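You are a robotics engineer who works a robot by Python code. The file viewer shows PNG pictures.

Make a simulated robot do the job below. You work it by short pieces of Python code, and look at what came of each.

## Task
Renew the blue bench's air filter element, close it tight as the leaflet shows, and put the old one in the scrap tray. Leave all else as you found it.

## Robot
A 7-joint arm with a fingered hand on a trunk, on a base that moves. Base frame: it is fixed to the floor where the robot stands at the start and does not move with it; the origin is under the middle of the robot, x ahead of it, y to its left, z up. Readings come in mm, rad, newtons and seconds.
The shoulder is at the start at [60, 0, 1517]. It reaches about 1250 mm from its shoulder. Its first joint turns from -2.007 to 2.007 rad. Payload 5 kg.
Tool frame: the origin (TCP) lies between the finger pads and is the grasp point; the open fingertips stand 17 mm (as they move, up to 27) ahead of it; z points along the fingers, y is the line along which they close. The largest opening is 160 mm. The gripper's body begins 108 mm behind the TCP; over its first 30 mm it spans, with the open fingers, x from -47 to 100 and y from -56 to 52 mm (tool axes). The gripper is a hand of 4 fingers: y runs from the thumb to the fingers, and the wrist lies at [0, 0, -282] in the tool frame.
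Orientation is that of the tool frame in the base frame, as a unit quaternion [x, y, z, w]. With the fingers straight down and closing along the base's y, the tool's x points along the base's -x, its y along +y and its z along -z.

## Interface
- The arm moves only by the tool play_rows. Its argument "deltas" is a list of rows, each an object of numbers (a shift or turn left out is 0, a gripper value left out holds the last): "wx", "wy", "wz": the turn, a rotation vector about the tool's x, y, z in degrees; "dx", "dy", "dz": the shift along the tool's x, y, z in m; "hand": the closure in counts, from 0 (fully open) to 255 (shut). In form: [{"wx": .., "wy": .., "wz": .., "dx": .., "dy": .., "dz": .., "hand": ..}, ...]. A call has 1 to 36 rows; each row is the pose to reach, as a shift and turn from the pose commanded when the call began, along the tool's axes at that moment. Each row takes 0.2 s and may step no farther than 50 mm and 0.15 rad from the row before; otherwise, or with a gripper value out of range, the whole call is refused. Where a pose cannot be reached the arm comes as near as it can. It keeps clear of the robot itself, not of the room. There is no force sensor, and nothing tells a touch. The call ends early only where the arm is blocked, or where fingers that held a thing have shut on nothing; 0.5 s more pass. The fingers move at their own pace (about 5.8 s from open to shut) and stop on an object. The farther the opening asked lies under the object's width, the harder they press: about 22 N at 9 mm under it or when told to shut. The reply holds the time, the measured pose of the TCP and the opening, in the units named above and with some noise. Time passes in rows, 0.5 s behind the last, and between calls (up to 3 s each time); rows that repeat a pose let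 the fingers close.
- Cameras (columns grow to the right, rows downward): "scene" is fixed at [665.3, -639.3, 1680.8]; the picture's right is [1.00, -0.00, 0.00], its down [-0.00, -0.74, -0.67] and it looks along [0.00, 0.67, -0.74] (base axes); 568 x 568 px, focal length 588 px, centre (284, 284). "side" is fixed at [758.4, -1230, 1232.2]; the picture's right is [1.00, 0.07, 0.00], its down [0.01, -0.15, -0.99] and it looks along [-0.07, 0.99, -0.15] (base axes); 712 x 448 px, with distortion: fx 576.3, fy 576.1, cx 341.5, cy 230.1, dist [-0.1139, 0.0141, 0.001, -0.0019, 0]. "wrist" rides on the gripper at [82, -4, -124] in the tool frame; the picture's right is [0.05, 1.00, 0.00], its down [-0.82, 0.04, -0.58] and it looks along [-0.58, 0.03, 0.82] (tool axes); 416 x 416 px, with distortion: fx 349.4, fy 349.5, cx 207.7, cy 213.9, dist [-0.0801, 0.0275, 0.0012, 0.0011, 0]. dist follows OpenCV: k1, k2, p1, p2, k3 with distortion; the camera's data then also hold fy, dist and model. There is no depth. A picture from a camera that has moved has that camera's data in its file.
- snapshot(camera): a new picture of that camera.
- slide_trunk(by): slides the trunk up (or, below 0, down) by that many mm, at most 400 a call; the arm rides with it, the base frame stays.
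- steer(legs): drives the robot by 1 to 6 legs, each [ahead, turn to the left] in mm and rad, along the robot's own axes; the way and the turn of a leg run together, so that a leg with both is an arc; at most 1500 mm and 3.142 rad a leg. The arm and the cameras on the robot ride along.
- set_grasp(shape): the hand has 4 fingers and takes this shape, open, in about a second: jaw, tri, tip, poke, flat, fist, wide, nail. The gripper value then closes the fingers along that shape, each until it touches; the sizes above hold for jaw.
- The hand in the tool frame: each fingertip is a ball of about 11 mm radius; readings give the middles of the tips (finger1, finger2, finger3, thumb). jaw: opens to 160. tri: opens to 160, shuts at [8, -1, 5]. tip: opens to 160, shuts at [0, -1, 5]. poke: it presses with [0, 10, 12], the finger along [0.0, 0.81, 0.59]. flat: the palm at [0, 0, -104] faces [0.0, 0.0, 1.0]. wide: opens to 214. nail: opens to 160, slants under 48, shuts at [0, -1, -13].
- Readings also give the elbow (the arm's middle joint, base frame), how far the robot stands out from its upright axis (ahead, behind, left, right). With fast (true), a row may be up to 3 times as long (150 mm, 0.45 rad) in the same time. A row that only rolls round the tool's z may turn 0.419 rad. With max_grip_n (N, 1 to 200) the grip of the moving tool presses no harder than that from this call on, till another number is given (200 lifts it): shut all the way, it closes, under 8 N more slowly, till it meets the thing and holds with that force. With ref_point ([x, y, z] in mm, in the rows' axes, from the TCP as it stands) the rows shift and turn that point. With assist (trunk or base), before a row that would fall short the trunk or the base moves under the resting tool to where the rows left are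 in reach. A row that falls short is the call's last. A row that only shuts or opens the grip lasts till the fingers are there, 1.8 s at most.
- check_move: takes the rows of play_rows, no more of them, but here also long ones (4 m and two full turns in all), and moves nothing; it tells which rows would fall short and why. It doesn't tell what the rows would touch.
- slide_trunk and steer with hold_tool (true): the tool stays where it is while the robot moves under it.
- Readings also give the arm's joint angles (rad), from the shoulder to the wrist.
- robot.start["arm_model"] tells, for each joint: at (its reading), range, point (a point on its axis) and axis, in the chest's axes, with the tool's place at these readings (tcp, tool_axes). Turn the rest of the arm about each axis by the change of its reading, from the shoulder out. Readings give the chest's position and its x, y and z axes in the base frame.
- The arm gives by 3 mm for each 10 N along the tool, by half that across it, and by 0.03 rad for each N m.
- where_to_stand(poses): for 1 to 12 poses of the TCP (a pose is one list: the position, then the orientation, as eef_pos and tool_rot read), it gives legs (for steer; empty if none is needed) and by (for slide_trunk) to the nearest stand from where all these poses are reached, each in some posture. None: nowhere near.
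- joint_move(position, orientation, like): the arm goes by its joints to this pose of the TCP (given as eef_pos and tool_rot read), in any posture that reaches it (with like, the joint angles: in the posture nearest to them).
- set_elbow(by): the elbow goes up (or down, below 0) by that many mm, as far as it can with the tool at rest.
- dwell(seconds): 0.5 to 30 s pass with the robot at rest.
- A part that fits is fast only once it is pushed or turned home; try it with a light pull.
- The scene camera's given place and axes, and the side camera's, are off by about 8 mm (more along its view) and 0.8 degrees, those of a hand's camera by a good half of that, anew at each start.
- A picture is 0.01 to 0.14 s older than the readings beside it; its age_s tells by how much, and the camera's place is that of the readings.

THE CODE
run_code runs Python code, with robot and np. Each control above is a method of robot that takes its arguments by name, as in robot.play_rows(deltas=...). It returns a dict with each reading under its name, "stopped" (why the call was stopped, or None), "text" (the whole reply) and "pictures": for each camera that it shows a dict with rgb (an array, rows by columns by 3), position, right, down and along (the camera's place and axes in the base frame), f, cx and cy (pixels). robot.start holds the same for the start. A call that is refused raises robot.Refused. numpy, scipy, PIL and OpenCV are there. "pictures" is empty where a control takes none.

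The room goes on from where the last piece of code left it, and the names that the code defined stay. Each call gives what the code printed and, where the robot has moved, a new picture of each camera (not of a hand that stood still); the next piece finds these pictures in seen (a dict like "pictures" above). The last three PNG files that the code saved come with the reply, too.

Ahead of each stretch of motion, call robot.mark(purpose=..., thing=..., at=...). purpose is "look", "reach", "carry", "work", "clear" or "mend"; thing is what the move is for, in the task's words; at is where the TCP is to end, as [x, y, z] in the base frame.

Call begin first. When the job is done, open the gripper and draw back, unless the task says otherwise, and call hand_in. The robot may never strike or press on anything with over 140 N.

Request:
begin()

```text
The code runs in /workdir/runs/start0.
clock: 0.0
eef_pos: [443.2, -396.4, 1125.4]
tool_rot: [0.001, 1.0, 0.0, 0.0]
finger_gap: 160.0
shape: jaw
fingertips: [[29.8, 90.4, 7.6], [0.0, 90.7, 6.5], [-29.8, 90.7, 7.1], [0.4, -92.0, 3.9]]
joint angles: [0.918, 0.792, 0.14, 2.075, -0.347, 0.295, -2.058]
elbow: [299.8, -303.0, 1836.1]
trunk travel left (down, up): [-872.0, 118.0]
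robot x, y, heading: [0.0, 1.9, 0.002]
stands out: [510.0, 310.0, 350.0, 504.0]
chest position: [0.5, 0.5, 1518.2]
chest axes: [[1.0, 0.0, -0.0001], [0.0, 1.0, 0.0001], [0.0001, -0.0001, 1.0]]
at 0 s; pictures: scene, wrist, side
```

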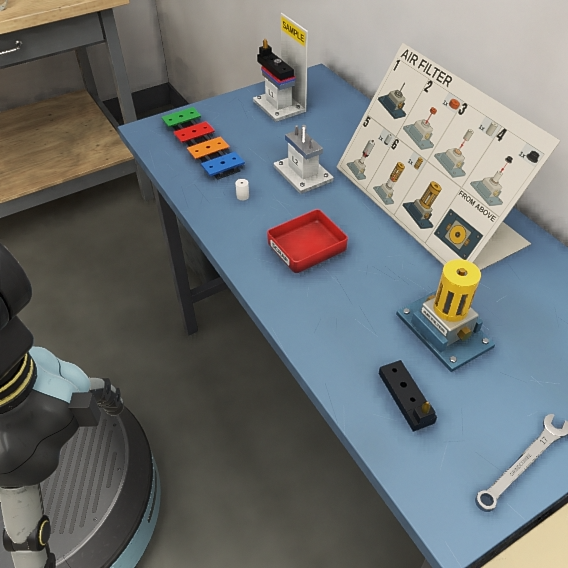

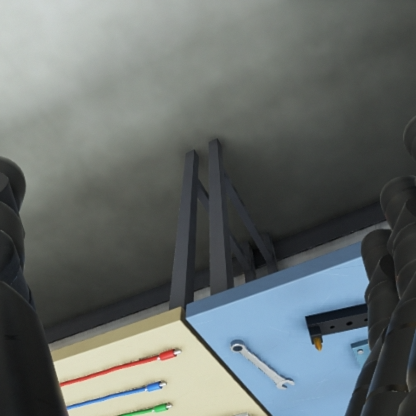

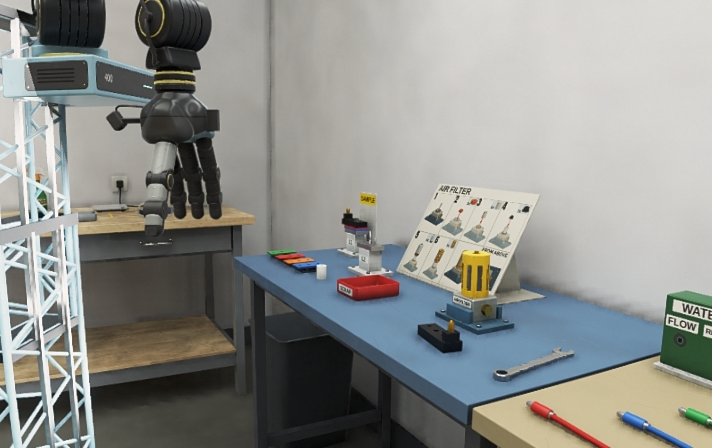

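```python
from PIL import Image
import cv2, pprint
st=robot.start
print({k:v for k,v in st.items() if k not in('pictures',)})
for k,p in st['pictures'].items():
    print(k,{a:b for a,b in p.items() if a!='rgb'})
def crop(p,box,s,name):
    im=Image.fromarray(np.array(p['rgb']).astype(np.uint8)) if isinstance(p,dict) else Image.fromarray(p)
    im=im.crop(box); im=im.resize((im.width*s,im.height*s),Image.BICUBIC); im.save(name)
crop(st['pictures']['scene'],(325,30,568,290),4,'a.png')
crop(st['pictures']['scene'],(370,240,520,440),5,'b.png')
crop(st['pictures']['side'],(380,170,560,360),5,'c.png')
```

```text
{'stopped': None, 'text': 'clock: 0.0\neef_pos: [443.2, -396.4, 1125.4]\ntool_rot: [0.001, 1.0, 0.0, 0.0]\nfinger_gap: 160.0\nshape: jaw\nfingertips: [[29.8, 90.4, 7.6], [0.0, 90.7, 6.5], [-29.8, 90.7, 7.1], [0.4, -92.0, 3.9]]\njoint angles: [0.918, 0.792, 0.14, 2.075, -0.347, 0.295, -2.058]\nelbow: [299.8, -303.0, 1836.1]\ntrunk travel left (down, up): [-872.0, 118.0]\nrobot x, y, heading: [0.0, 1.9, 0.002]\nstands out: [510.0, 310.0, 350.0, 504.0]\nchest position: [0.5, 0.5, 1518.2]\nchest axes: [[1.0, 0.0, -0.0001], [0.0, 1.0, 0.0001], [0.0001, -0.0001, 1.0]]', 'clock': 0.0, 'eef_pos': [443.2, -396.4, 1125.4], 'tool_rot': [0.001, 1.0, 0.0, 0.0], 'finger_gap': 160.0, 'shape': 'jaw', 'fingertips': [[29.8, 90.4, 7.6], [0.0, 90.7, 6.5], [-29.8, 90.7, 7.1], [0.4, -92.0, 3.9]], 'joint angles': [0.918, 0.792, 0.14, 2.075, -0.347, 0.295, -2.058], 'elbow': [299.8, -303.0, 1836.1], 'trunk travel left (down, up)': [-872.0, 118.0], 'robot x, y, heading': [0.0, 1.9, 0.002], 'stands out': [510.0, 310.0, 350.0, 504.0], 'chest position': [0.5, 0.5, 1518.2], 'chest axes': [[1.0, 0.0, -0.0001], [0.0, 1.0, 0.0001], [0.0001, -0.0001, 1.0]], 'arm_model': {'at': [0.91804, 0.79273, 0.13945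, 2.07607, -0.34732, 0.29444, -2.05739], 'range': [[-1.95477, 1.95477], [-0.31416, 2.70526], [-2.56563, 2.56563], [0.03491, 2.56563], [-2.86234, 2.86234], [-2.00713, 2.00713], [-3.00197, 3.00197]], 'point': [[59.9, 0.2, -99.9], [59.9, 0.2, 0.1], [124.7, -84.5, 105.2], [298.9, -302.4, 320.1], [364.2, -353.6, 190.7], [444.7, -396.1, -109.1], [444.7, -396.0, -179.1]], 'axis': [[0.0001, -0.0001, -1.0], [0.7944, 0.6074, 0.0], [0.4326, -0.5657, 0.702], [0.7274, 0.6791, 0.099], [0.2568, -0.1355, -0.9569], [0.4673, 0.8841, 0.0002], [0.0002, 0.0001, -1.0]], 'slides': [False, False, False, False, False, False, False], 'tcp': [444.7, -396.0, -390.8], 'tool_axes': [[-1.0, -0.0004, -0.0002], [-0.0004, 1.0, 0.0001], [0.0002, 0.0001, -1.0]]}}
scene {'position': array([ 665.3, -639.3, 1680.8]), 'right': array([ 1.    , -0.0036,  0.    ]), 'down': array([-0.0027, -0.739 , -0.6737]), 'along': array([ 0.0024,  0.6737, -0.739 ]), 'f': 587.7, 'cx': 284.0, 'cy': 284.0, 'age_s': 0.071}
wrist {'position': array([ 364.3, -400.5, 1250.7]), 'right': array([-5.120e-02,  9.986e-01, -1.000e-04]), 'down': array([0.815 , 0.0419, 0.5779]), 'along': array([ 0.5772,  0.0296, -0.816 ]), 'f': 349.4, 'cx': 207.7, 'cy': 213.9, 'fy': 349.5, 'dist': array([-0.0801,  0.0275,  0.0012,  0.0011,  0.    ]), 'model': 'radial', 'age_s': 0.052}
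side {'position': array([  758.4, -1230. ,  1232.2]), 'right': array([0.9976, 0.069 , 0.    ]), 'down': array([ 0.0102, -0.1479, -0.9889]), 'along': array([-0.0682,  0.9866, -0.1483]), 'f': 576.3, 'cx': 341.5, 'cy': 230.1, 'fy': 576.1, 'dist': array([-0.1139,  0.0141,  0.001 , -0.0019,  0.    ]), 'model': 'radial', 'age_s': 0.084}
at 0 s; pictures: a.png, b.png, c.png
```

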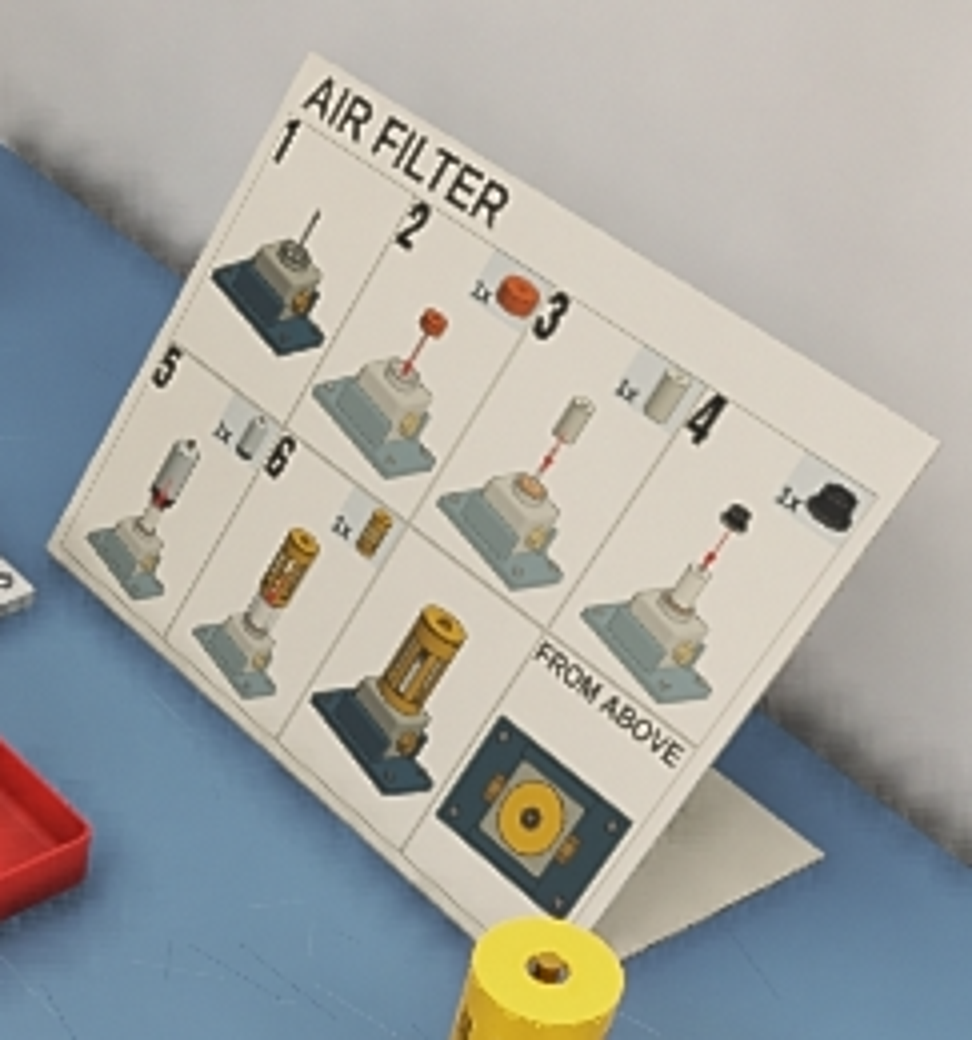

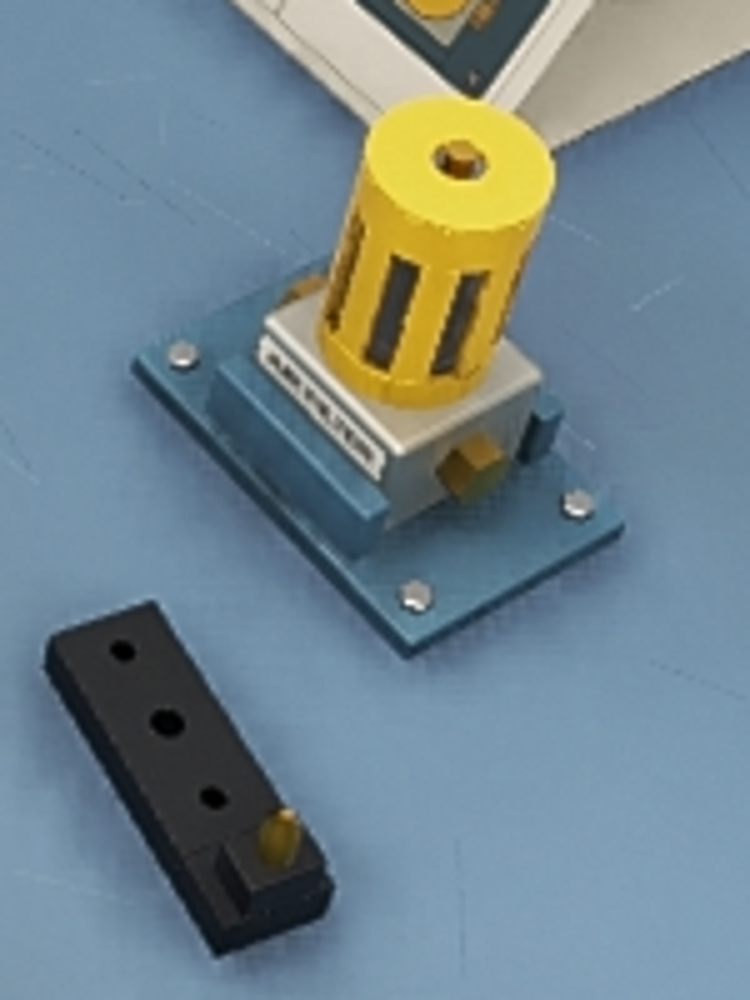

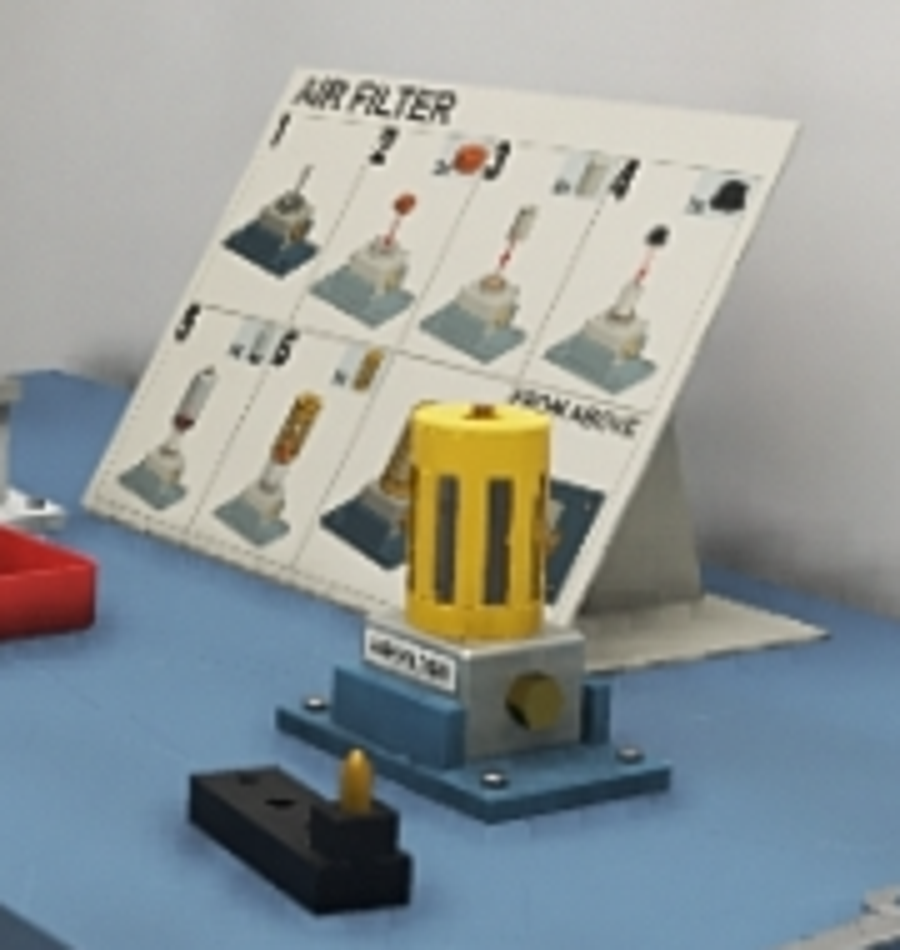

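```python
def snap(cam,n=1):
    ims=[];p=None
    for i in range(n):
        r=robot.snapshot(camera=cam); p=r['pictures'][cam]; ims.append(np.array(p['rgb']).astype(np.float32))
    p=dict(p); p['rgb']=np.clip(np.mean(ims,0),0,255).astype(np.uint8); p['clock']=r.get('clock')
    return p
S0=snap('scene',6); D0=snap('side',6)
print(S0['clock'],D0['clock'])
src=np.float32([[325+310/4,30+52/4],[325+940/4,30+440/4],[325+540/4,30+995/4],[325+48/4,30+548/4]])
dst=np.float32([[0,0],[1400,0],[1400,990],[0,990]])
H=cv2.getPerspectiveTransform(src,dst)
Image.fromarray(cv2.warpPerspective(S0['rgb'],H,(1400,990),flags=cv2.INTER_LANCZOS4)).save('a.png')
crop(S0,(150,0,370,290),4,'b.png')
crop(D0,(250,180,420,310),6,'c.png')
```

```text
None None
at 0 s; pictures: a.png, b.png, c.png
```

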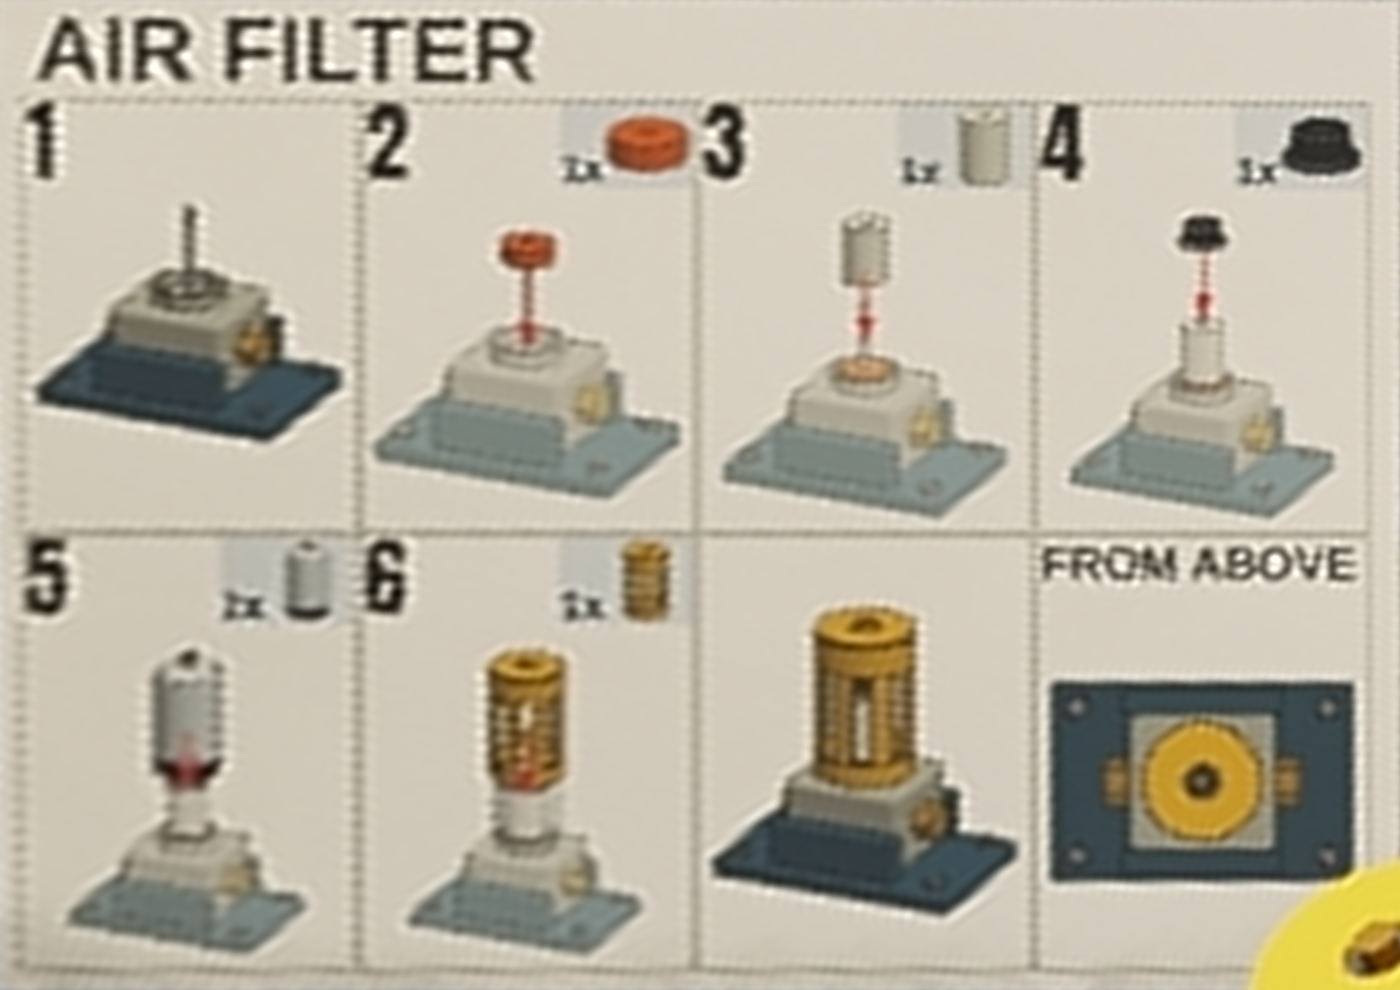

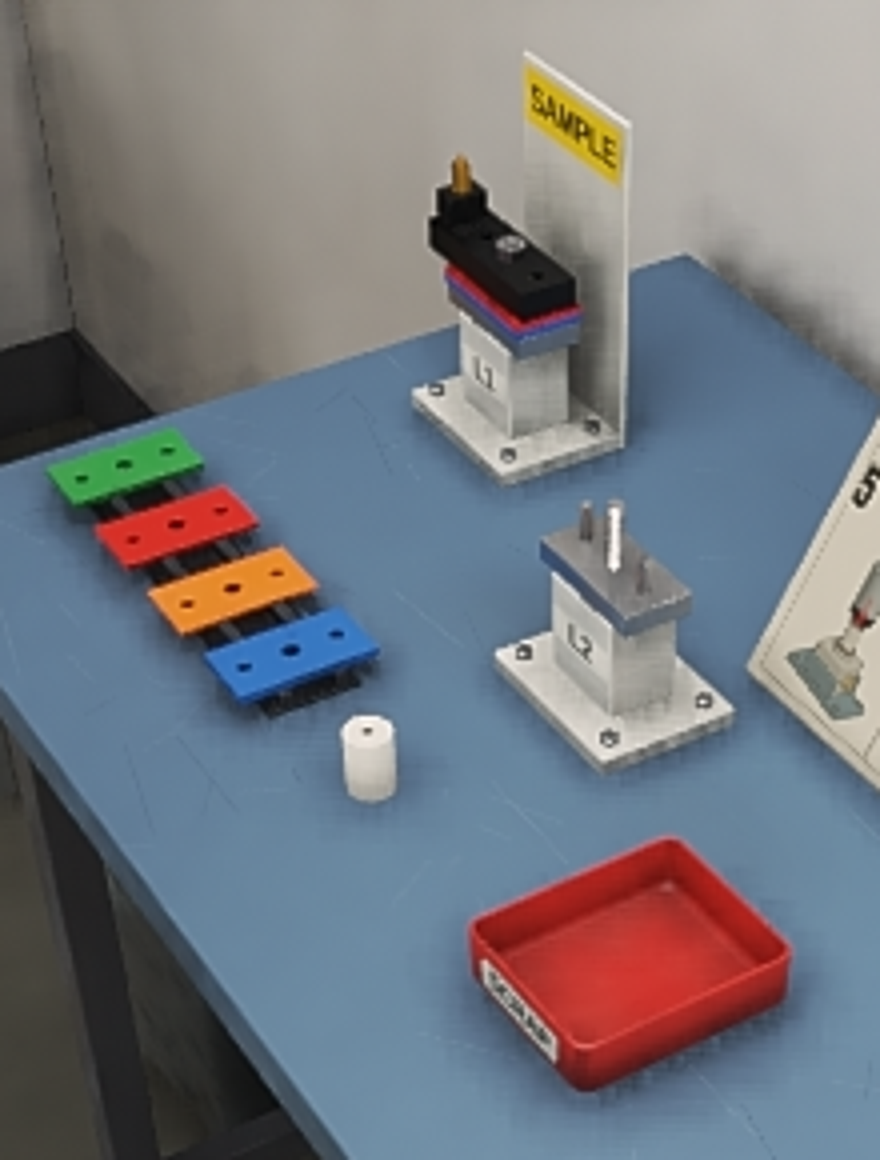

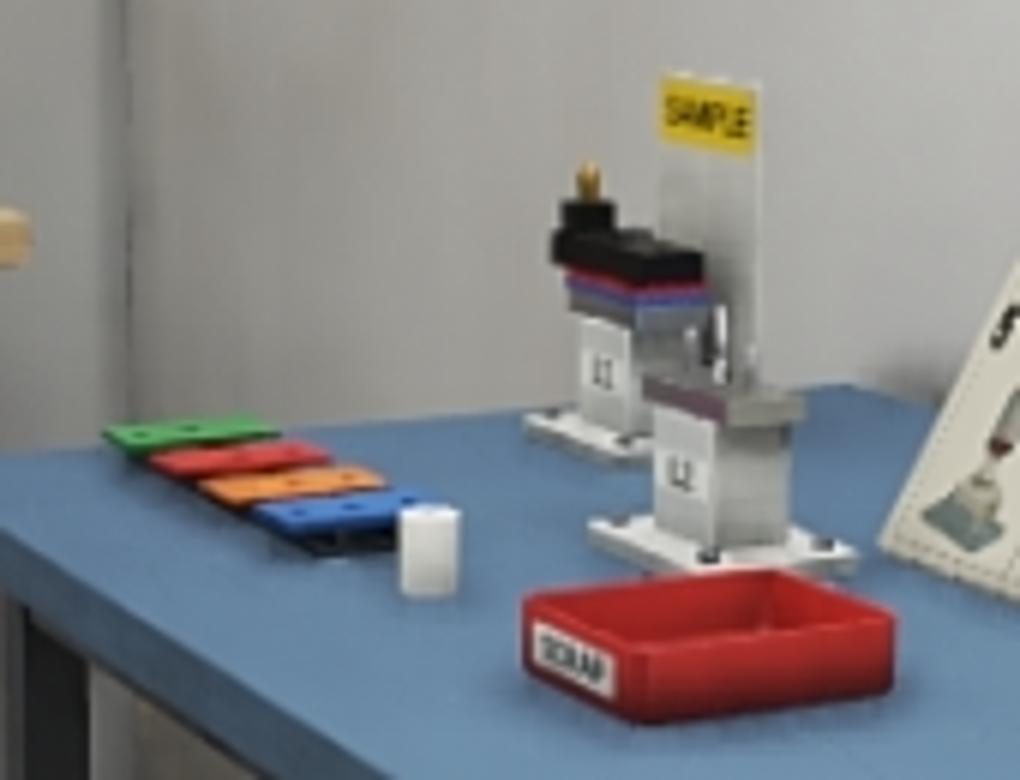

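```python
from scipy.spatial.transform import Rotation as Rot, Slerp
from scipy.optimize import least_squares
np.set_printoptions(precision=2,suppress=True,linewidth=160)
def Kd(p):
    K=np.array([[p['f'],0,p['cx']],[0,p.get('fy',p['f']),p['cy']],[0,0,1.]])
    d=np.array(p.get('dist',np.zeros(5)),float); return K,d
def camR(p):
    R=np.array([p['right'],p['down'],p['along']],float).T
    U,_,Vt=np.linalg.svd(R); return U@Vt
def ray(p,u,v):
    K,d=Kd(p); x=cv2.undistortPoints(np.array([[[u,v]]],float),K,d)[0,0]
    r=camR(p)@np.array([x[0],x[1],1]); return np.array(p['position'],float),r/np.linalg.norm(r)
def proj(p,X):
    K,d=Kd(p); X=np.atleast_2d(np.array(X,float)); Y=(X-np.array(p['position']))@camR(p)
    uv,_=cv2.projectPoints(Y,np.zeros(3),np.zeros(3),K,d); return uv[:,0,:].squeeze()
def onz(p,u,v,z):
    o,r=ray(p,u,v); return o+r*(z-o[2])/r[2]
def tri(obs):
    A=np.zeros((3,3));b=np.zeros(3);rs=[]
    for p,u,v in obs:
        o,r=ray(p,u,v);M=np.eye(3)-np.outer(r,r);A+=M;b+=M@o;rs.append((o,M))
    X=np.linalg.solve(A,b); return X,[round(float(np.linalg.norm(M@(X-o))),1) for o,M in rs]
pts={
'ftop':((370+460/5,240+155/5),(380+482/5,170+408/5)),
'bolt_front':((370+416/5,240+595/5),(380+494/5,170+778/5)),
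'bolt_right':((370+577/5,240+503/5),(380+629/5,170+753/5)),
'bolt_left':((370+183/5,240+354/5),(380+316/5,170+703/5)),
'pin':((370+287/5,240+812/5),(380+357/5,170+750/5)),
'elem_top':((150+367/4,731/4),(250+429/6,180+510/6)),
'samplepin':((150+461/4,157/4),(250+589/6,180+163/6)),
'L2stud':((150+616/4,503/4),(250+721/6,180+307/6)),
'signTR':((150+630/4,122/4),(250+759/6,180+82/6)),
'benchFar':((150+686/4,255/4),(250+848/6,180+385/6)),
'leafTL':((325+310/4,30+52/4),(380+297/5,170+68/5)),
'leafTR':((325+940/4,30+440/4),(380+802/5,170+121/5)),
'leafBL':((325+48/4,30+548/4),(380+82/5,170+505/5)),
'leafFoot':((325+824/4,30+855/4),(380+829/5,170+634/5)),
}
for k,(a,b) in pts.items():
    print(k,*tri([(S0,*a),(D0,*b)]))
W0=snap('wrist',4)
crop(W0,(170,260,416,416),5,'a.png')
crop(S0,(420,390,568,568),6,'b.png')
crop(D0,(440,320,620,448),6,'c.png')
```

```text
ftop [959.96   9.99 999.72] [6.9, 6.9]
bolt_front [960.99 -60.19 855.62] [5.4, 5.4]
bolt_right [1025.78  -20.66  854.66] [5.7, 5.7]
bolt_left [897.09  46.51 856.03] [5.6, 5.6]
pin [ 889.19 -172.5   902.24] [4.9, 4.9]
elem_top [583.41 381.67 887.78] [6.0, 6.0]
samplepin [ 632.62  802.01 1008.64] [9.0, 9.0]
L2stud [719.53 469.04 973.59] [7.1, 7.1]
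signTR [ 733.88  730.53 1063.08] [8.6, 8.6]
benchFar [ 790.74 1003.55  841.28] [9.4, 9.4]
leafTL [ 929.67  572.8  1108.31] [9.8, 9.8]
leafTR [1148.72  216.88 1107.27] [9.0, 9.0]
leafBL [800.35 491.86 848.03] [6.8, 6.8]
leafFoot [1186.23  240.63  838.64] [6.1, 6.1]
at 0 s; pictures: a.png, b.png, c.png
```

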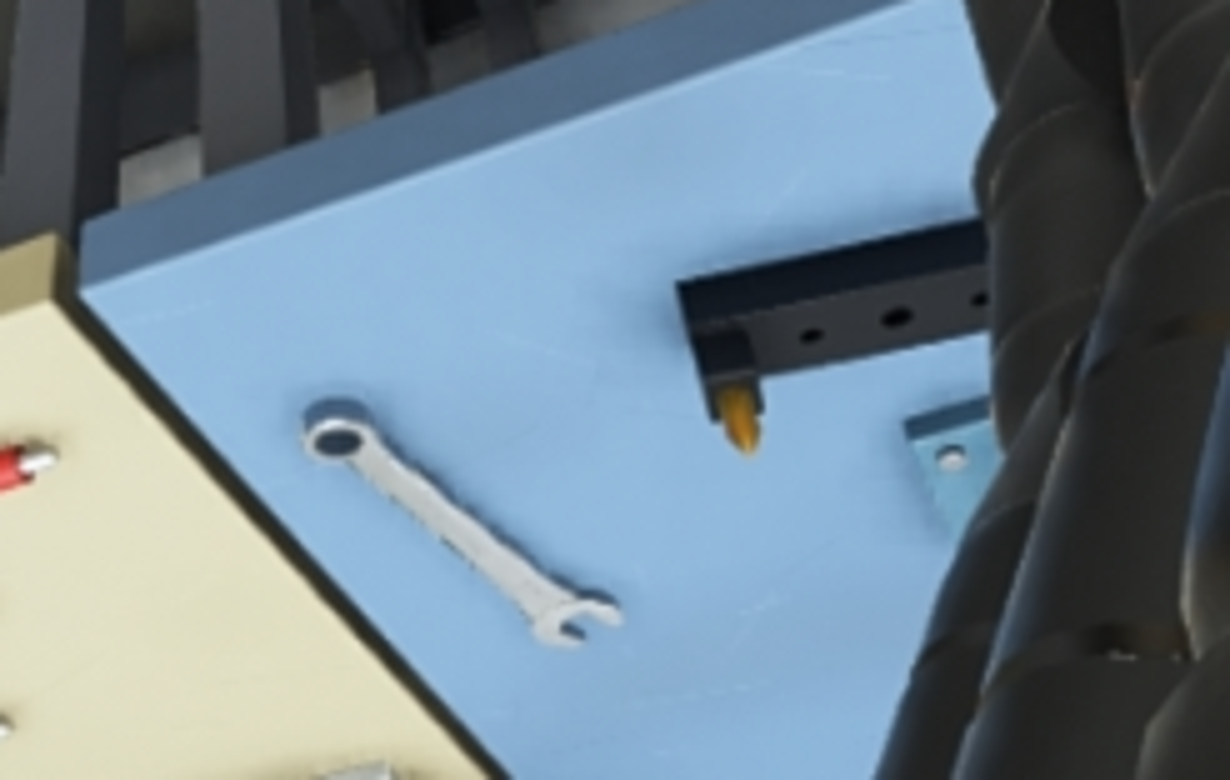

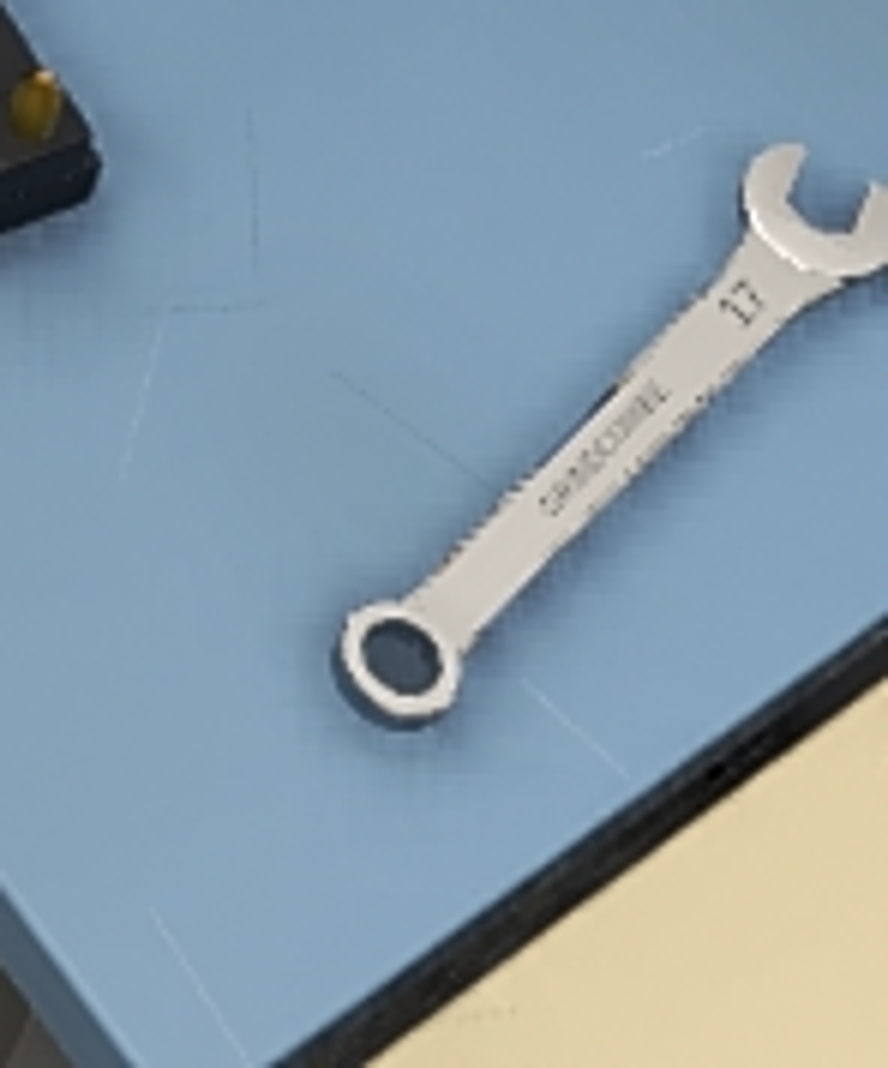

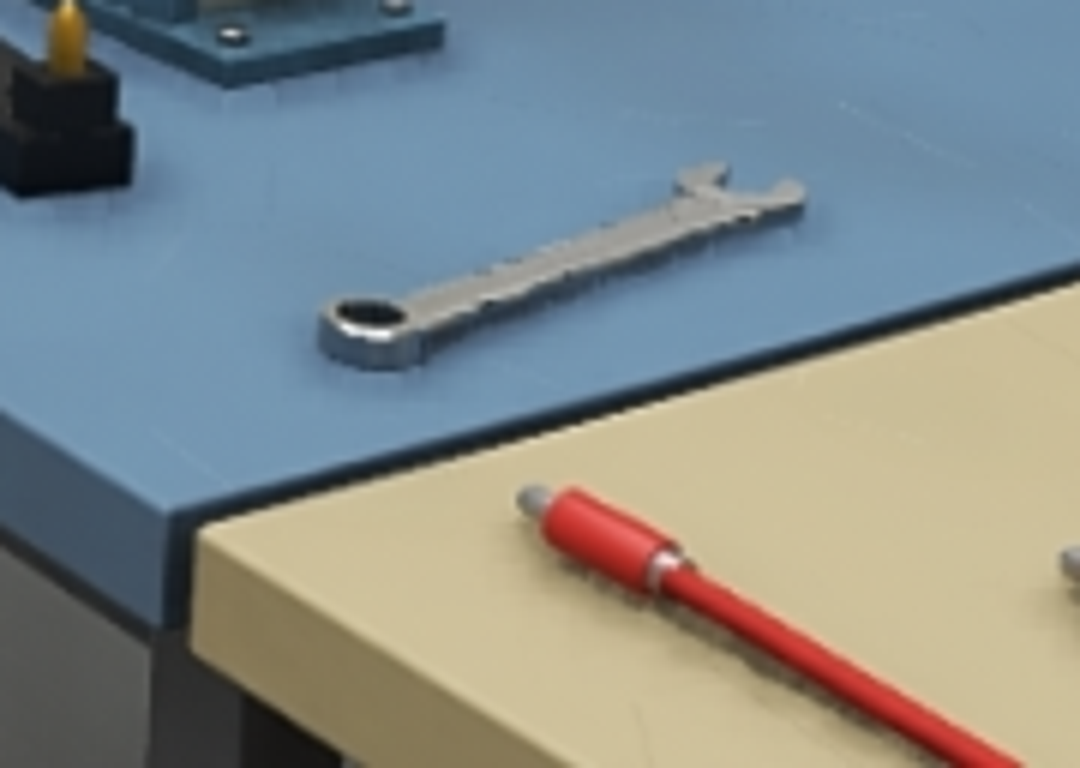

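```python
r=robot.snapshot(camera='wrist'); print(r.keys()); print(r['text'])
for i in range(4):
    p=robot.snapshot(camera='wrist')['pictures']['wrist']; print(p['position'],np.round(p['along'],4).tolist())
ZT=840
for k,uv in {'edgeL':(118,127),'edgeR':(441,567),'trayA':(150+470/4,925/4),'trayB':(150+670/4,836/4),'trayC':(150+793/4,950/4),'trayD':(150+580/4,1050/4)}.items():
    print(k,onz(S0,*uv,ZT+(28 if 'tray' in k else 0)))
print('base',onz(S0,158,500,150),onz(S0,158,500,250),onz(S0,150,470,280))
print('ring',tri([(S0,420+402/6,390+657/6),(D0,440+370/6,320+314/6),(W0,170+338/5,260+440/5)]))
print('pin',tri([(S0,*pts['pin'][0]),(D0,*pts['pin'][1]),(W0,170+749/5,260+453/5)]))
print('bolt',tri([(S0,*pts['bolt_front'][0]),(D0,*pts['bolt_front'][1]),(W0,170+952/5,260+459/5)]))
d=np.dot(np.array([960,10,990])-D0['position'],D0['along']); print('guard dia',(550-410)/5*d/576.3/0.99,'h',(632-412)/5*d/576.3)
AM=st['arm_model']
def fk(q):
    R=np.eye(3);t=np.zeros(3);P=[]
    for i in range(7):
        a=np.array(AM['axis'][i]);p=np.array(AM['point'][i]);P.append(R@p+t)
        Ri=Rot.from_rotvec(a/np.linalg.norm(a)*(q[i]-AM['at'][i])).as_matrix()
        t=t+R@(p-Ri@p);R=R@Ri
    return R@np.array(AM['tcp'])+t, R@np.array(AM['tool_axes']).T, P
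def Rdown(yaw): return Rot.from_euler('z',yaw,degrees=True).as_matrix()@np.diag([-1.,1,-1])
def ik(P,R,chest,q0):
    def f(q):
        p,Rq,_=fk(q); return np.r_[p+chest-P,300*Rot.from_matrix(Rq@R.T).as_rotvec(),0.5*(q-q0)]
    rg=np.array(AM['range']); s=least_squares(f,q0,bounds=(rg[:,0],rg[:,1])); return s.x,np.linalg.norm(s.fun[:6])
q0=np.array(st['joint angles'])
for P in ([960,10,1120],[960,10,930],[583,382,870],[730,200,880],[800,60,870]):
    for yaw in (0,31):
        print(P,yaw,*ik(np.array(P),Rdown(yaw),np.array([200,0,1517]),q0))
qd=lambda yaw: Rot.from_matrix(Rdown(yaw)).as_quat().tolist()
print(robot.where_to_stand(poses=[[960,10,1120]+qd(0),[960,10,920]+qd(0),[583,382,865]+qd(0),[800,60,855]+qd(0)]))
```

```text
dict_keys(['stopped', 'text', 'taken', 'pictures'])
taken
[ 364.3 -400.5 1250.7] [0.5772, 0.0296, -0.816]
[ 364.3 -400.5 1250.7] [0.5772, 0.0296, -0.816]
[ 364.3 -400.5 1250.7] [0.5772, 0.0296, -0.816]
[ 364.3 -400.5 1250.7] [0.5772, 0.0296, -0.816]
edgeL [245.18 672.44 840.  ]
edgeR [ 877.4  -388.76  840.  ]
trayA [634.85 247.29 868.  ]
trayB [739.68 316.35 868.  ]
trayC [798.   228.11 868.  ]
trayD [689.45 157.92 868.  ]
base [334.87 -14.22 150.  ] [356.45 -55.06 250.  ] [332.18   8.92 280.  ]
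ring (array([ 959.97, -307.99,  854.84]), [6.5, 4.4, 4.1])
pin (array([ 888.56, -177.29,  904.2 ]), [5.9, 4.8, 2.8])
bolt (array([960.19, -65.27, 857.92]), [6.3, 5.1, 2.5])
guard dia 61.1274780075613 h 95.09689078604895
[960, 10, 1120] 0 [ 0.08  0.95  0.13  1.67 -0.2   0.54 -1.4 ] 0.001571384970210983
[960, 10, 1120] 31 [ 0.16  0.96  0.25  1.67 -0.38  0.56 -1.8 ] 0.0011286703821888145
[960, 10, 930] 0 [ 0.03  1.27  0.06  1.49 -0.15  0.38 -1.44] 0.0017489040591724665
[960, 10, 930] 31 [ 0.09  1.28  0.15  1.49 -0.37  0.4  -1.81] 0.001294282257995453
[583, 382, 870] 0 [-0.81  1.29  0.05  1.93  0.61 -0.09 -1.34] 0.0038966877395611313
[583, 382, 870] 31 [-0.84  1.29  0.03  1.93  0.31 -0.08 -1.57] 0.003244278986691052
[730, 200, 880] 0 [ 0.22  1.49  0.66  1.92 -1.87  0.69  0.23] 0.007843447192109386
[730, 200, 880] 31 [ 0.18  1.45  0.61  1.92 -1.86  0.63 -0.29] 0.007346298706004778
[800, 60, 870] 0 [-0.11  1.29 -0.    1.83  0.11  0.02 -1.57] 0.0020718785905705097
[800, 60, 870] 31 [-0.11  1.29  0.    1.83 -0.16  0.02 -1.85] 0.0018084953085692938
{'stopped': None, 'text': 'legs: [[225.0, 0.0]]\nby: 0.0', 'legs': [[225.0, 0.0]], 'by': 0.0, 'pictures': {}}
at 0 s; pictures: scene, wrist, side
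```

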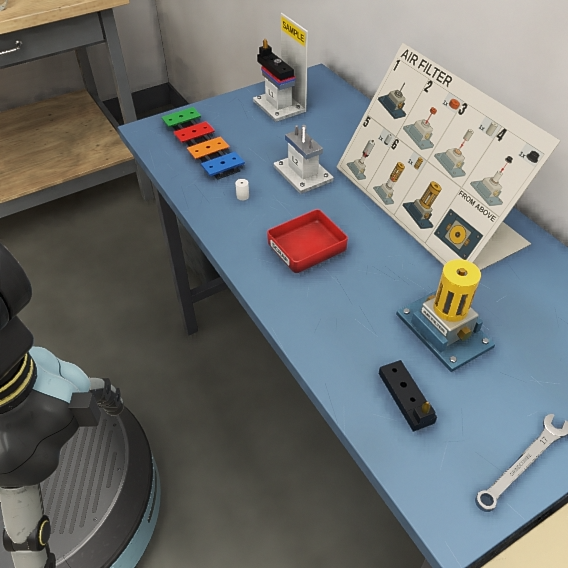

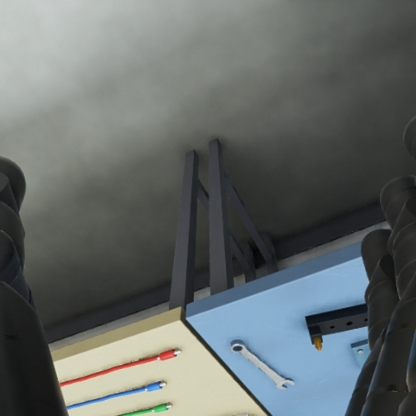

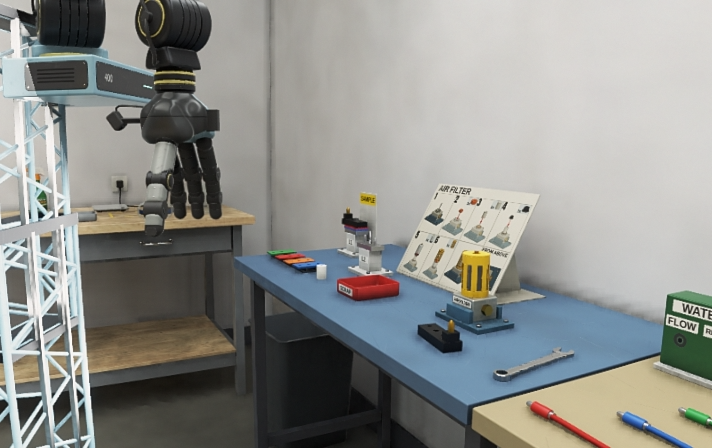

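```python
robot.mark(purpose="reach",thing="air filter's yellow guard",at=[660,-396,1126])
r=robot.steer(legs=[[215,0]]); print(r['text'])
```

```text
clock: 1.9
eef_pos: [660.5, -394.5, 1126.5]
tool_rot: [-0.003, 1.0, 0.001, 0.0]
finger_gap: 160.0
shape: jaw
fingertips: [[29.8, 90.4, 7.6], [0.0, 90.7, 6.5], [-29.8, 90.7, 7.1], [0.4, -92.0, 3.9]]
joint angles: [0.918, 0.792, 0.14, 2.075, -0.347, 0.295, -2.058]
elbow: [511.5, -303.8, 1837.8]
trunk travel left (down, up): [-872.0, 118.0]
robot x, y, heading: [211.8, 3.8, -0.002]
stands out: [511.0, 310.0, 350.0, 504.0]
chest position: [214.2, -0.4, 1516.9]
chest axes: [[1.0, 0.0041, -0.0008], [-0.0041, 1.0, 0.0002], [0.0008, -0.0002, 1.0]]
at 2 s; pictures: scene, wrist, side
```

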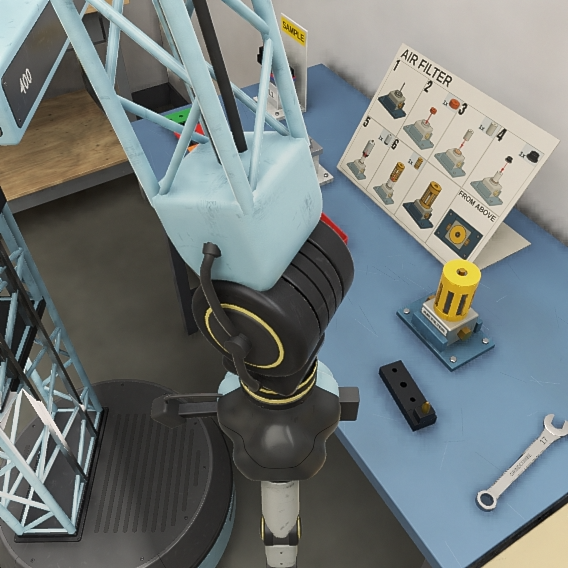

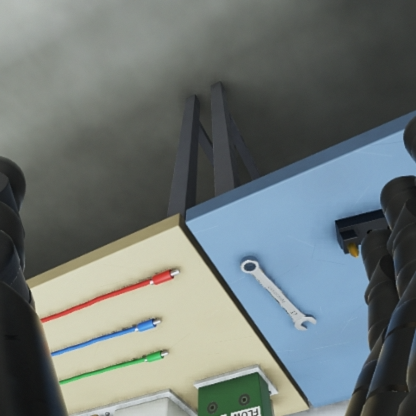

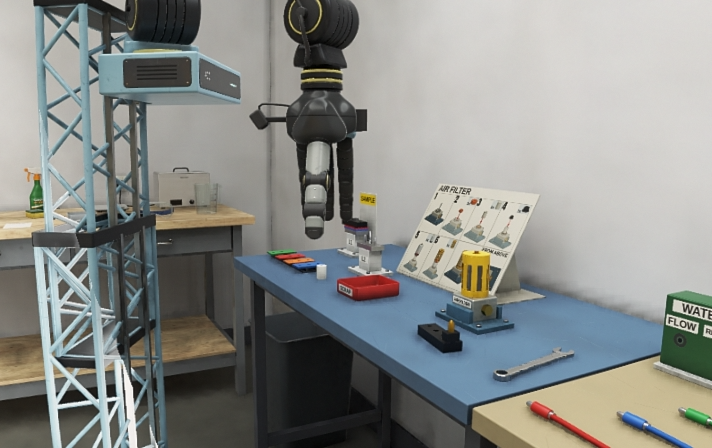

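```python
W1=snap('wrist',4)
CMD={'p':np.array([659.,-396.5,1126.3]),'R':Rdown(-0.05),'h':0}
LOG=[]
def cnt(gap): return float(np.clip(255*(1-gap/160.),0,255))
def play(poses,hands=None,check=False,**kw):
    p0,R0=CMD['p'],CMD['R'];rows=[]
    for i,(p,R) in enumerate(poses):
        d=R0.T@(np.array(p)-p0)/1000; w=Rot.from_matrix(R0.T@R).as_rotvec(degrees=True)
        row=dict(dx=float(d[0]),dy=float(d[1]),dz=float(d[2]),wx=float(w[0]),wy=float(w[1]),wz=float(w[2]))
        if hands is not None and hands[i] is not None: row['hand']=int(round(hands[i]))
        rows.append(row)
    if check: return robot.check_move(deltas=rows)
    r=robot.play_rows(deltas=rows,**kw)
    CMD['p'],CMD['R']=np.array(poses[-1][0],float),poses[-1][1]
    if hands is not None and hands[-1] is not None: CMD['h']=hands[-1]
    rep(r,len(rows)); return r
def rep(r,n=0):
    e=np.array(r['eef_pos'])-CMD['p']; er=Rot.from_matrix(Rot.from_quat(r['tool_rot']).as_matrix()@CMD['R'].T).as_rotvec(degrees=True)
    LOG.append((CMD['p'].copy(),CMD['R'].copy(),{k:v for k,v in r.items() if k!='pictures'}))
    print(f"t={r['clock']} rows={n} stopped={r['stopped']} cmd={CMD['p']} err={e} roterr={er} gap={r['finger_gap']}\n  tips={r['fingertips']} q={r['joint angles']} chest={r['chest position']}")
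    if r['stopped']: print(r['text'])
def path(wps,R=None,v=35.,wmax=0.12,rad=25.,nmin=2):
    P=[CMD['p']]+[np.array(w,float) for w in wps]; D=[P[0]]
    for i in range(1,len(P)-1):
        a,b,c=P[i-1],P[i],P[i+1]; la,lc=np.linalg.norm(b-a),np.linalg.norm(c-b)
        rr=rad[i-1] if np.ndim(rad) else rad
        s=b+(a-b)/la*min(rr,la/2); e=b+(c-b)/lc*min(rr,lc/2)
        for t in np.linspace(0,1,12): D.append((1-t)**2*s+2*t*(1-t)*b+t*t*e)
    D.append(P[-1]); D=np.array(D); L=np.r_[0,np.cumsum(np.linalg.norm(np.diff(D,axis=0),axis=1))]
    R0=CMD['R']; R=R0 if R is None else R; w=Rot.from_matrix(R@R0.T).as_rotvec()
    n=int(max(nmin,np.ceil(1.35*L[-1]/v),np.ceil(1.35*np.linalg.norm(w)/wmax)))
    tt=(np.arange(n)+.5)/n; sp=np.minimum(1,np.minimum(tt,1-tt)/0.25); s=np.cumsum(sp)/sp.sum()
    return [(np.array([np.interp(x*L[-1],L,D[:,k]) for k in range(3)]),Rot.from_rotvec(w*x).as_matrix()@R0) for x in s]
def go(wps,R=None,gap=None,v=35.,rad=25.,nmin=2,check=False,wmax=0.12,**kw):
    ps=path(wps,R,v,wmax=wmax,rad=rad,nmin=nmin)
    return play(ps,None if gap is None else [cnt(gap)]*len(ps),check=check,**kw)
YAW=31.; RW=Rdown(YAW)
N=np.array([np.cos(np.radians(YAW)),np.sin(np.radians(YAW)),0]); T=np.array([-N[1],N[0],0]); Z=np.array([0,0,1.])
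tgt=np.array([960,5,1085])-70*N
print(go([tgt],RW,check=True)['text'])
robot.mark(purpose="reach",thing="air filter's yellow guard",at=tgt.tolist())
r=go([tgt],RW,v=45)
print(r['pictures'].keys())
def wsnap(n=4):
    p=snap('wrist',n); p['cp']=CMD['p'].copy(); p['cR']=CMD['R'].copy(); p['rd']=LOG[-1][2]; return p
W2=wsnap()
crop(W2,(0,0,416,416),3,'a.png')
```

```text
every row is in reach
fingertips at the last pose, as now bent (base frame): [[826.0, 34.0, 1078.0], [852.0, 50.0, 1078.0], [877.0, 66.0, 1078.0], [946.0, -105.0, 1081.0]]
t=5.2 rows=14 stopped=None cmd=[ 900.    -31.05 1085.  ] err=[-3.1   4.85 -0.3 ] roterr=[-0.28  0.16  0.1 ] gap=160.0
  tips=[[30.5, 89.9, 6.5], [-0.4, 90.1, 5.8], [-30.0, 90.0, 5.7], [0.4, -92.0, 3.9]] q=[0.178, 0.934, 0.168, 1.862, -0.38, 0.379, -1.831] chest=[211.2, -0.8, 1517.4]
dict_keys([])
at 5 s; pictures: scene, wrist, side, a.png
```

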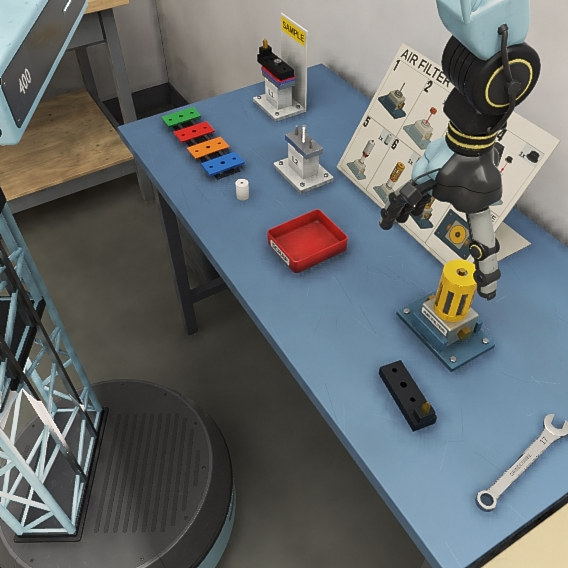

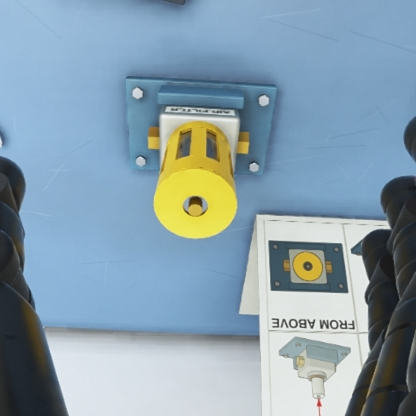

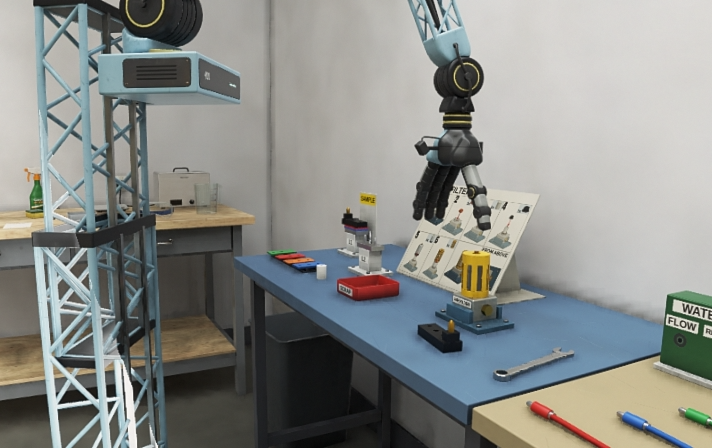

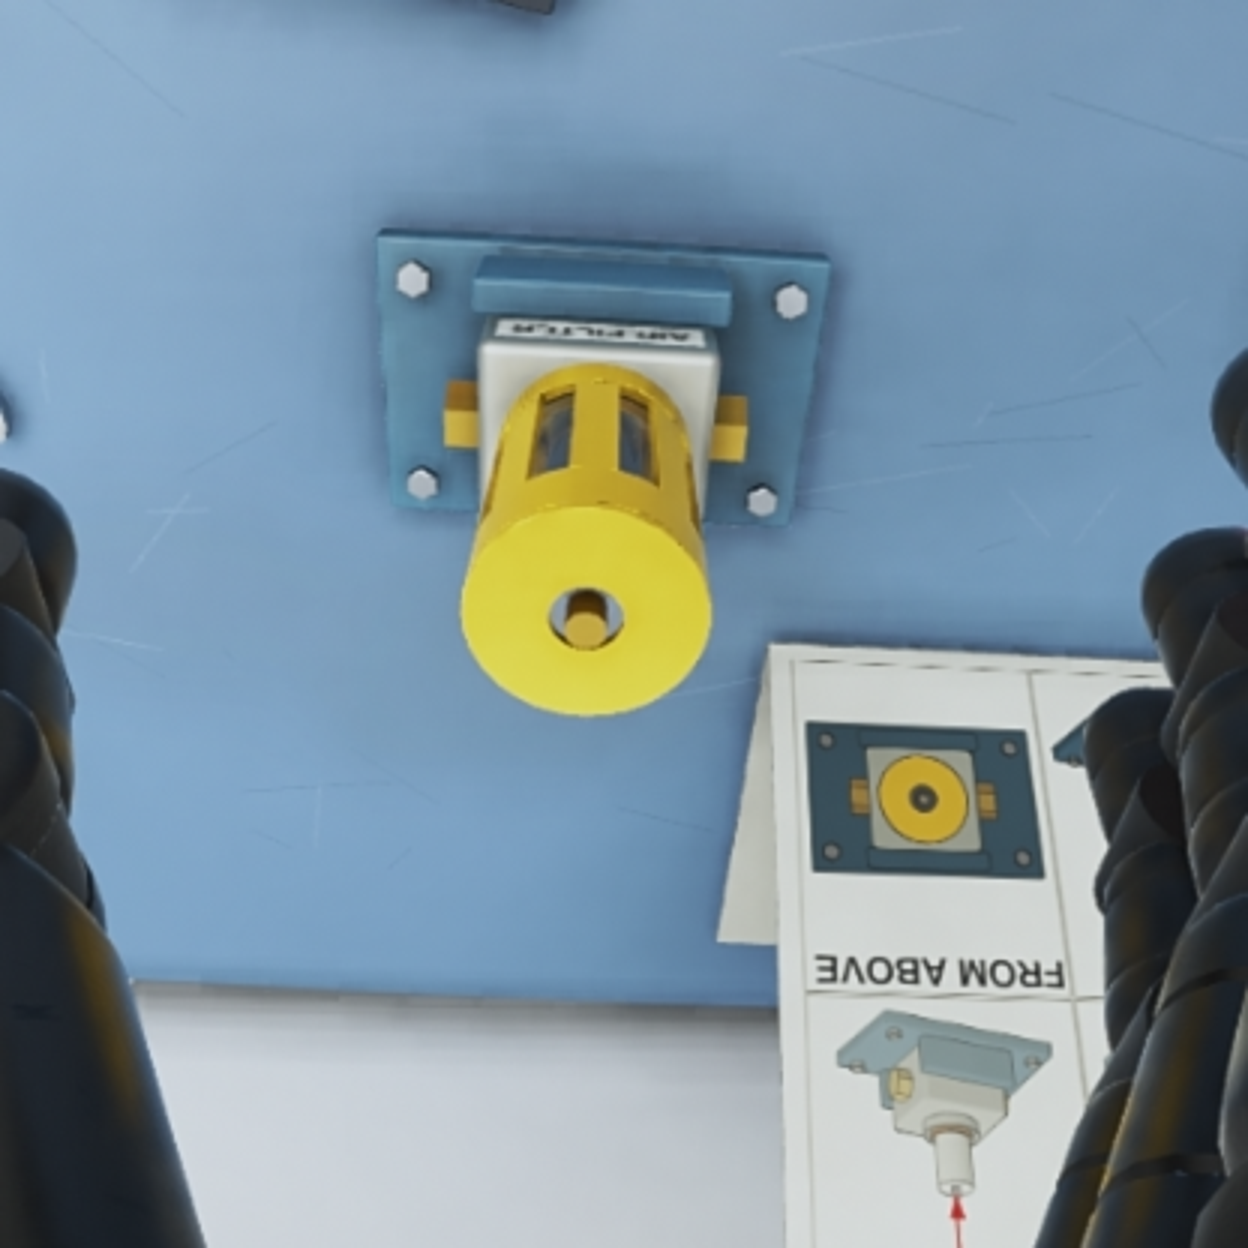

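```python
import re
def cmd_from_check(n=8):
    tips=np.array(LOG[-1][2]['fingertips']);A=[];B=[]
    rng=np.random.default_rng(0)
    for i in range(n):
        d=np.array([rng.uniform(0,250),rng.uniform(-200,300),rng.uniform(-80,200)]) if i else np.zeros(3)
        c=robot.check_move(deltas=[dict(dx=d[0]/1000,dy=d[1]/1000,dz=d[2]/1000)])
        m=re.search(r'\(base frame\): (\[\[.*\]\])',c['text'])
        if m and 'every row' in c['text']:
            B+=eval(m.group(1));A+=list(tips+d)
    A=np.array(A);B=np.array(B)
    R,_=Rot.align_vectors(B-B.mean(0),A-A.mean(0));R=R.as_matrix();p=B.mean(0)-R@A.mean(0)
    print('n',len(A),'res',np.std(B-(A@R.T+p),0),'p',p,'dp',p-CMD['p'],'drot',Rot.from_matrix(R@CMD['R'].T).as_rotvec(degrees=True))
    return p,R
pc,Rc=cmd_from_check()
for W,rd in ((W0,st),(W2,W2['rd'])):
    Rt=Rot.from_quat(rd['tool_rot']).as_matrix()
    print(Rt.T@(W['position']-np.array(rd['eef_pos'])), np.round(Rt.T@camR(W),4).tolist())
print(Rc.T@(W2['position']-pc),np.round(Rc.T@camR(W2),4).tolist())
p,R,_=fk(W2['rd']['joint angles']);print(p+np.array([213,0,1517]),Rot.from_matrix(R@RW.T).as_rotvec(degrees=True))
crop(W2,(115,65,285,245),7,'a.png')
```

```text
n 28 res [0.33 0.39 0.4 ] p [ 898.47  -26.73 1084.77] dp [-1.53  4.32 -0.23] drot [-0.03  0.04  0.34]
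[  78.89   -4.26 -125.3 ] [[0.0532, -0.8149, -0.5771], [0.9986, 0.0435, 0.0307], [0.0001, -0.578, 0.8161]]
[  81.84   -4.71 -123.19] [[0.051, -0.8139, -0.5788], [0.9987, 0.0428, 0.0279], [0.0021, -0.5794, 0.815]]
[  82.42   -2.78 -123.45] [[0.047, -0.8164, -0.5756], [0.9989, 0.041, 0.0233], [0.0046, -0.576, 0.8174]]
[ 896.91  -28.47 1084.27] [-0.16  0.11 -0.15]
at 5 s; pictures: scene, wrist, side, a.png
```

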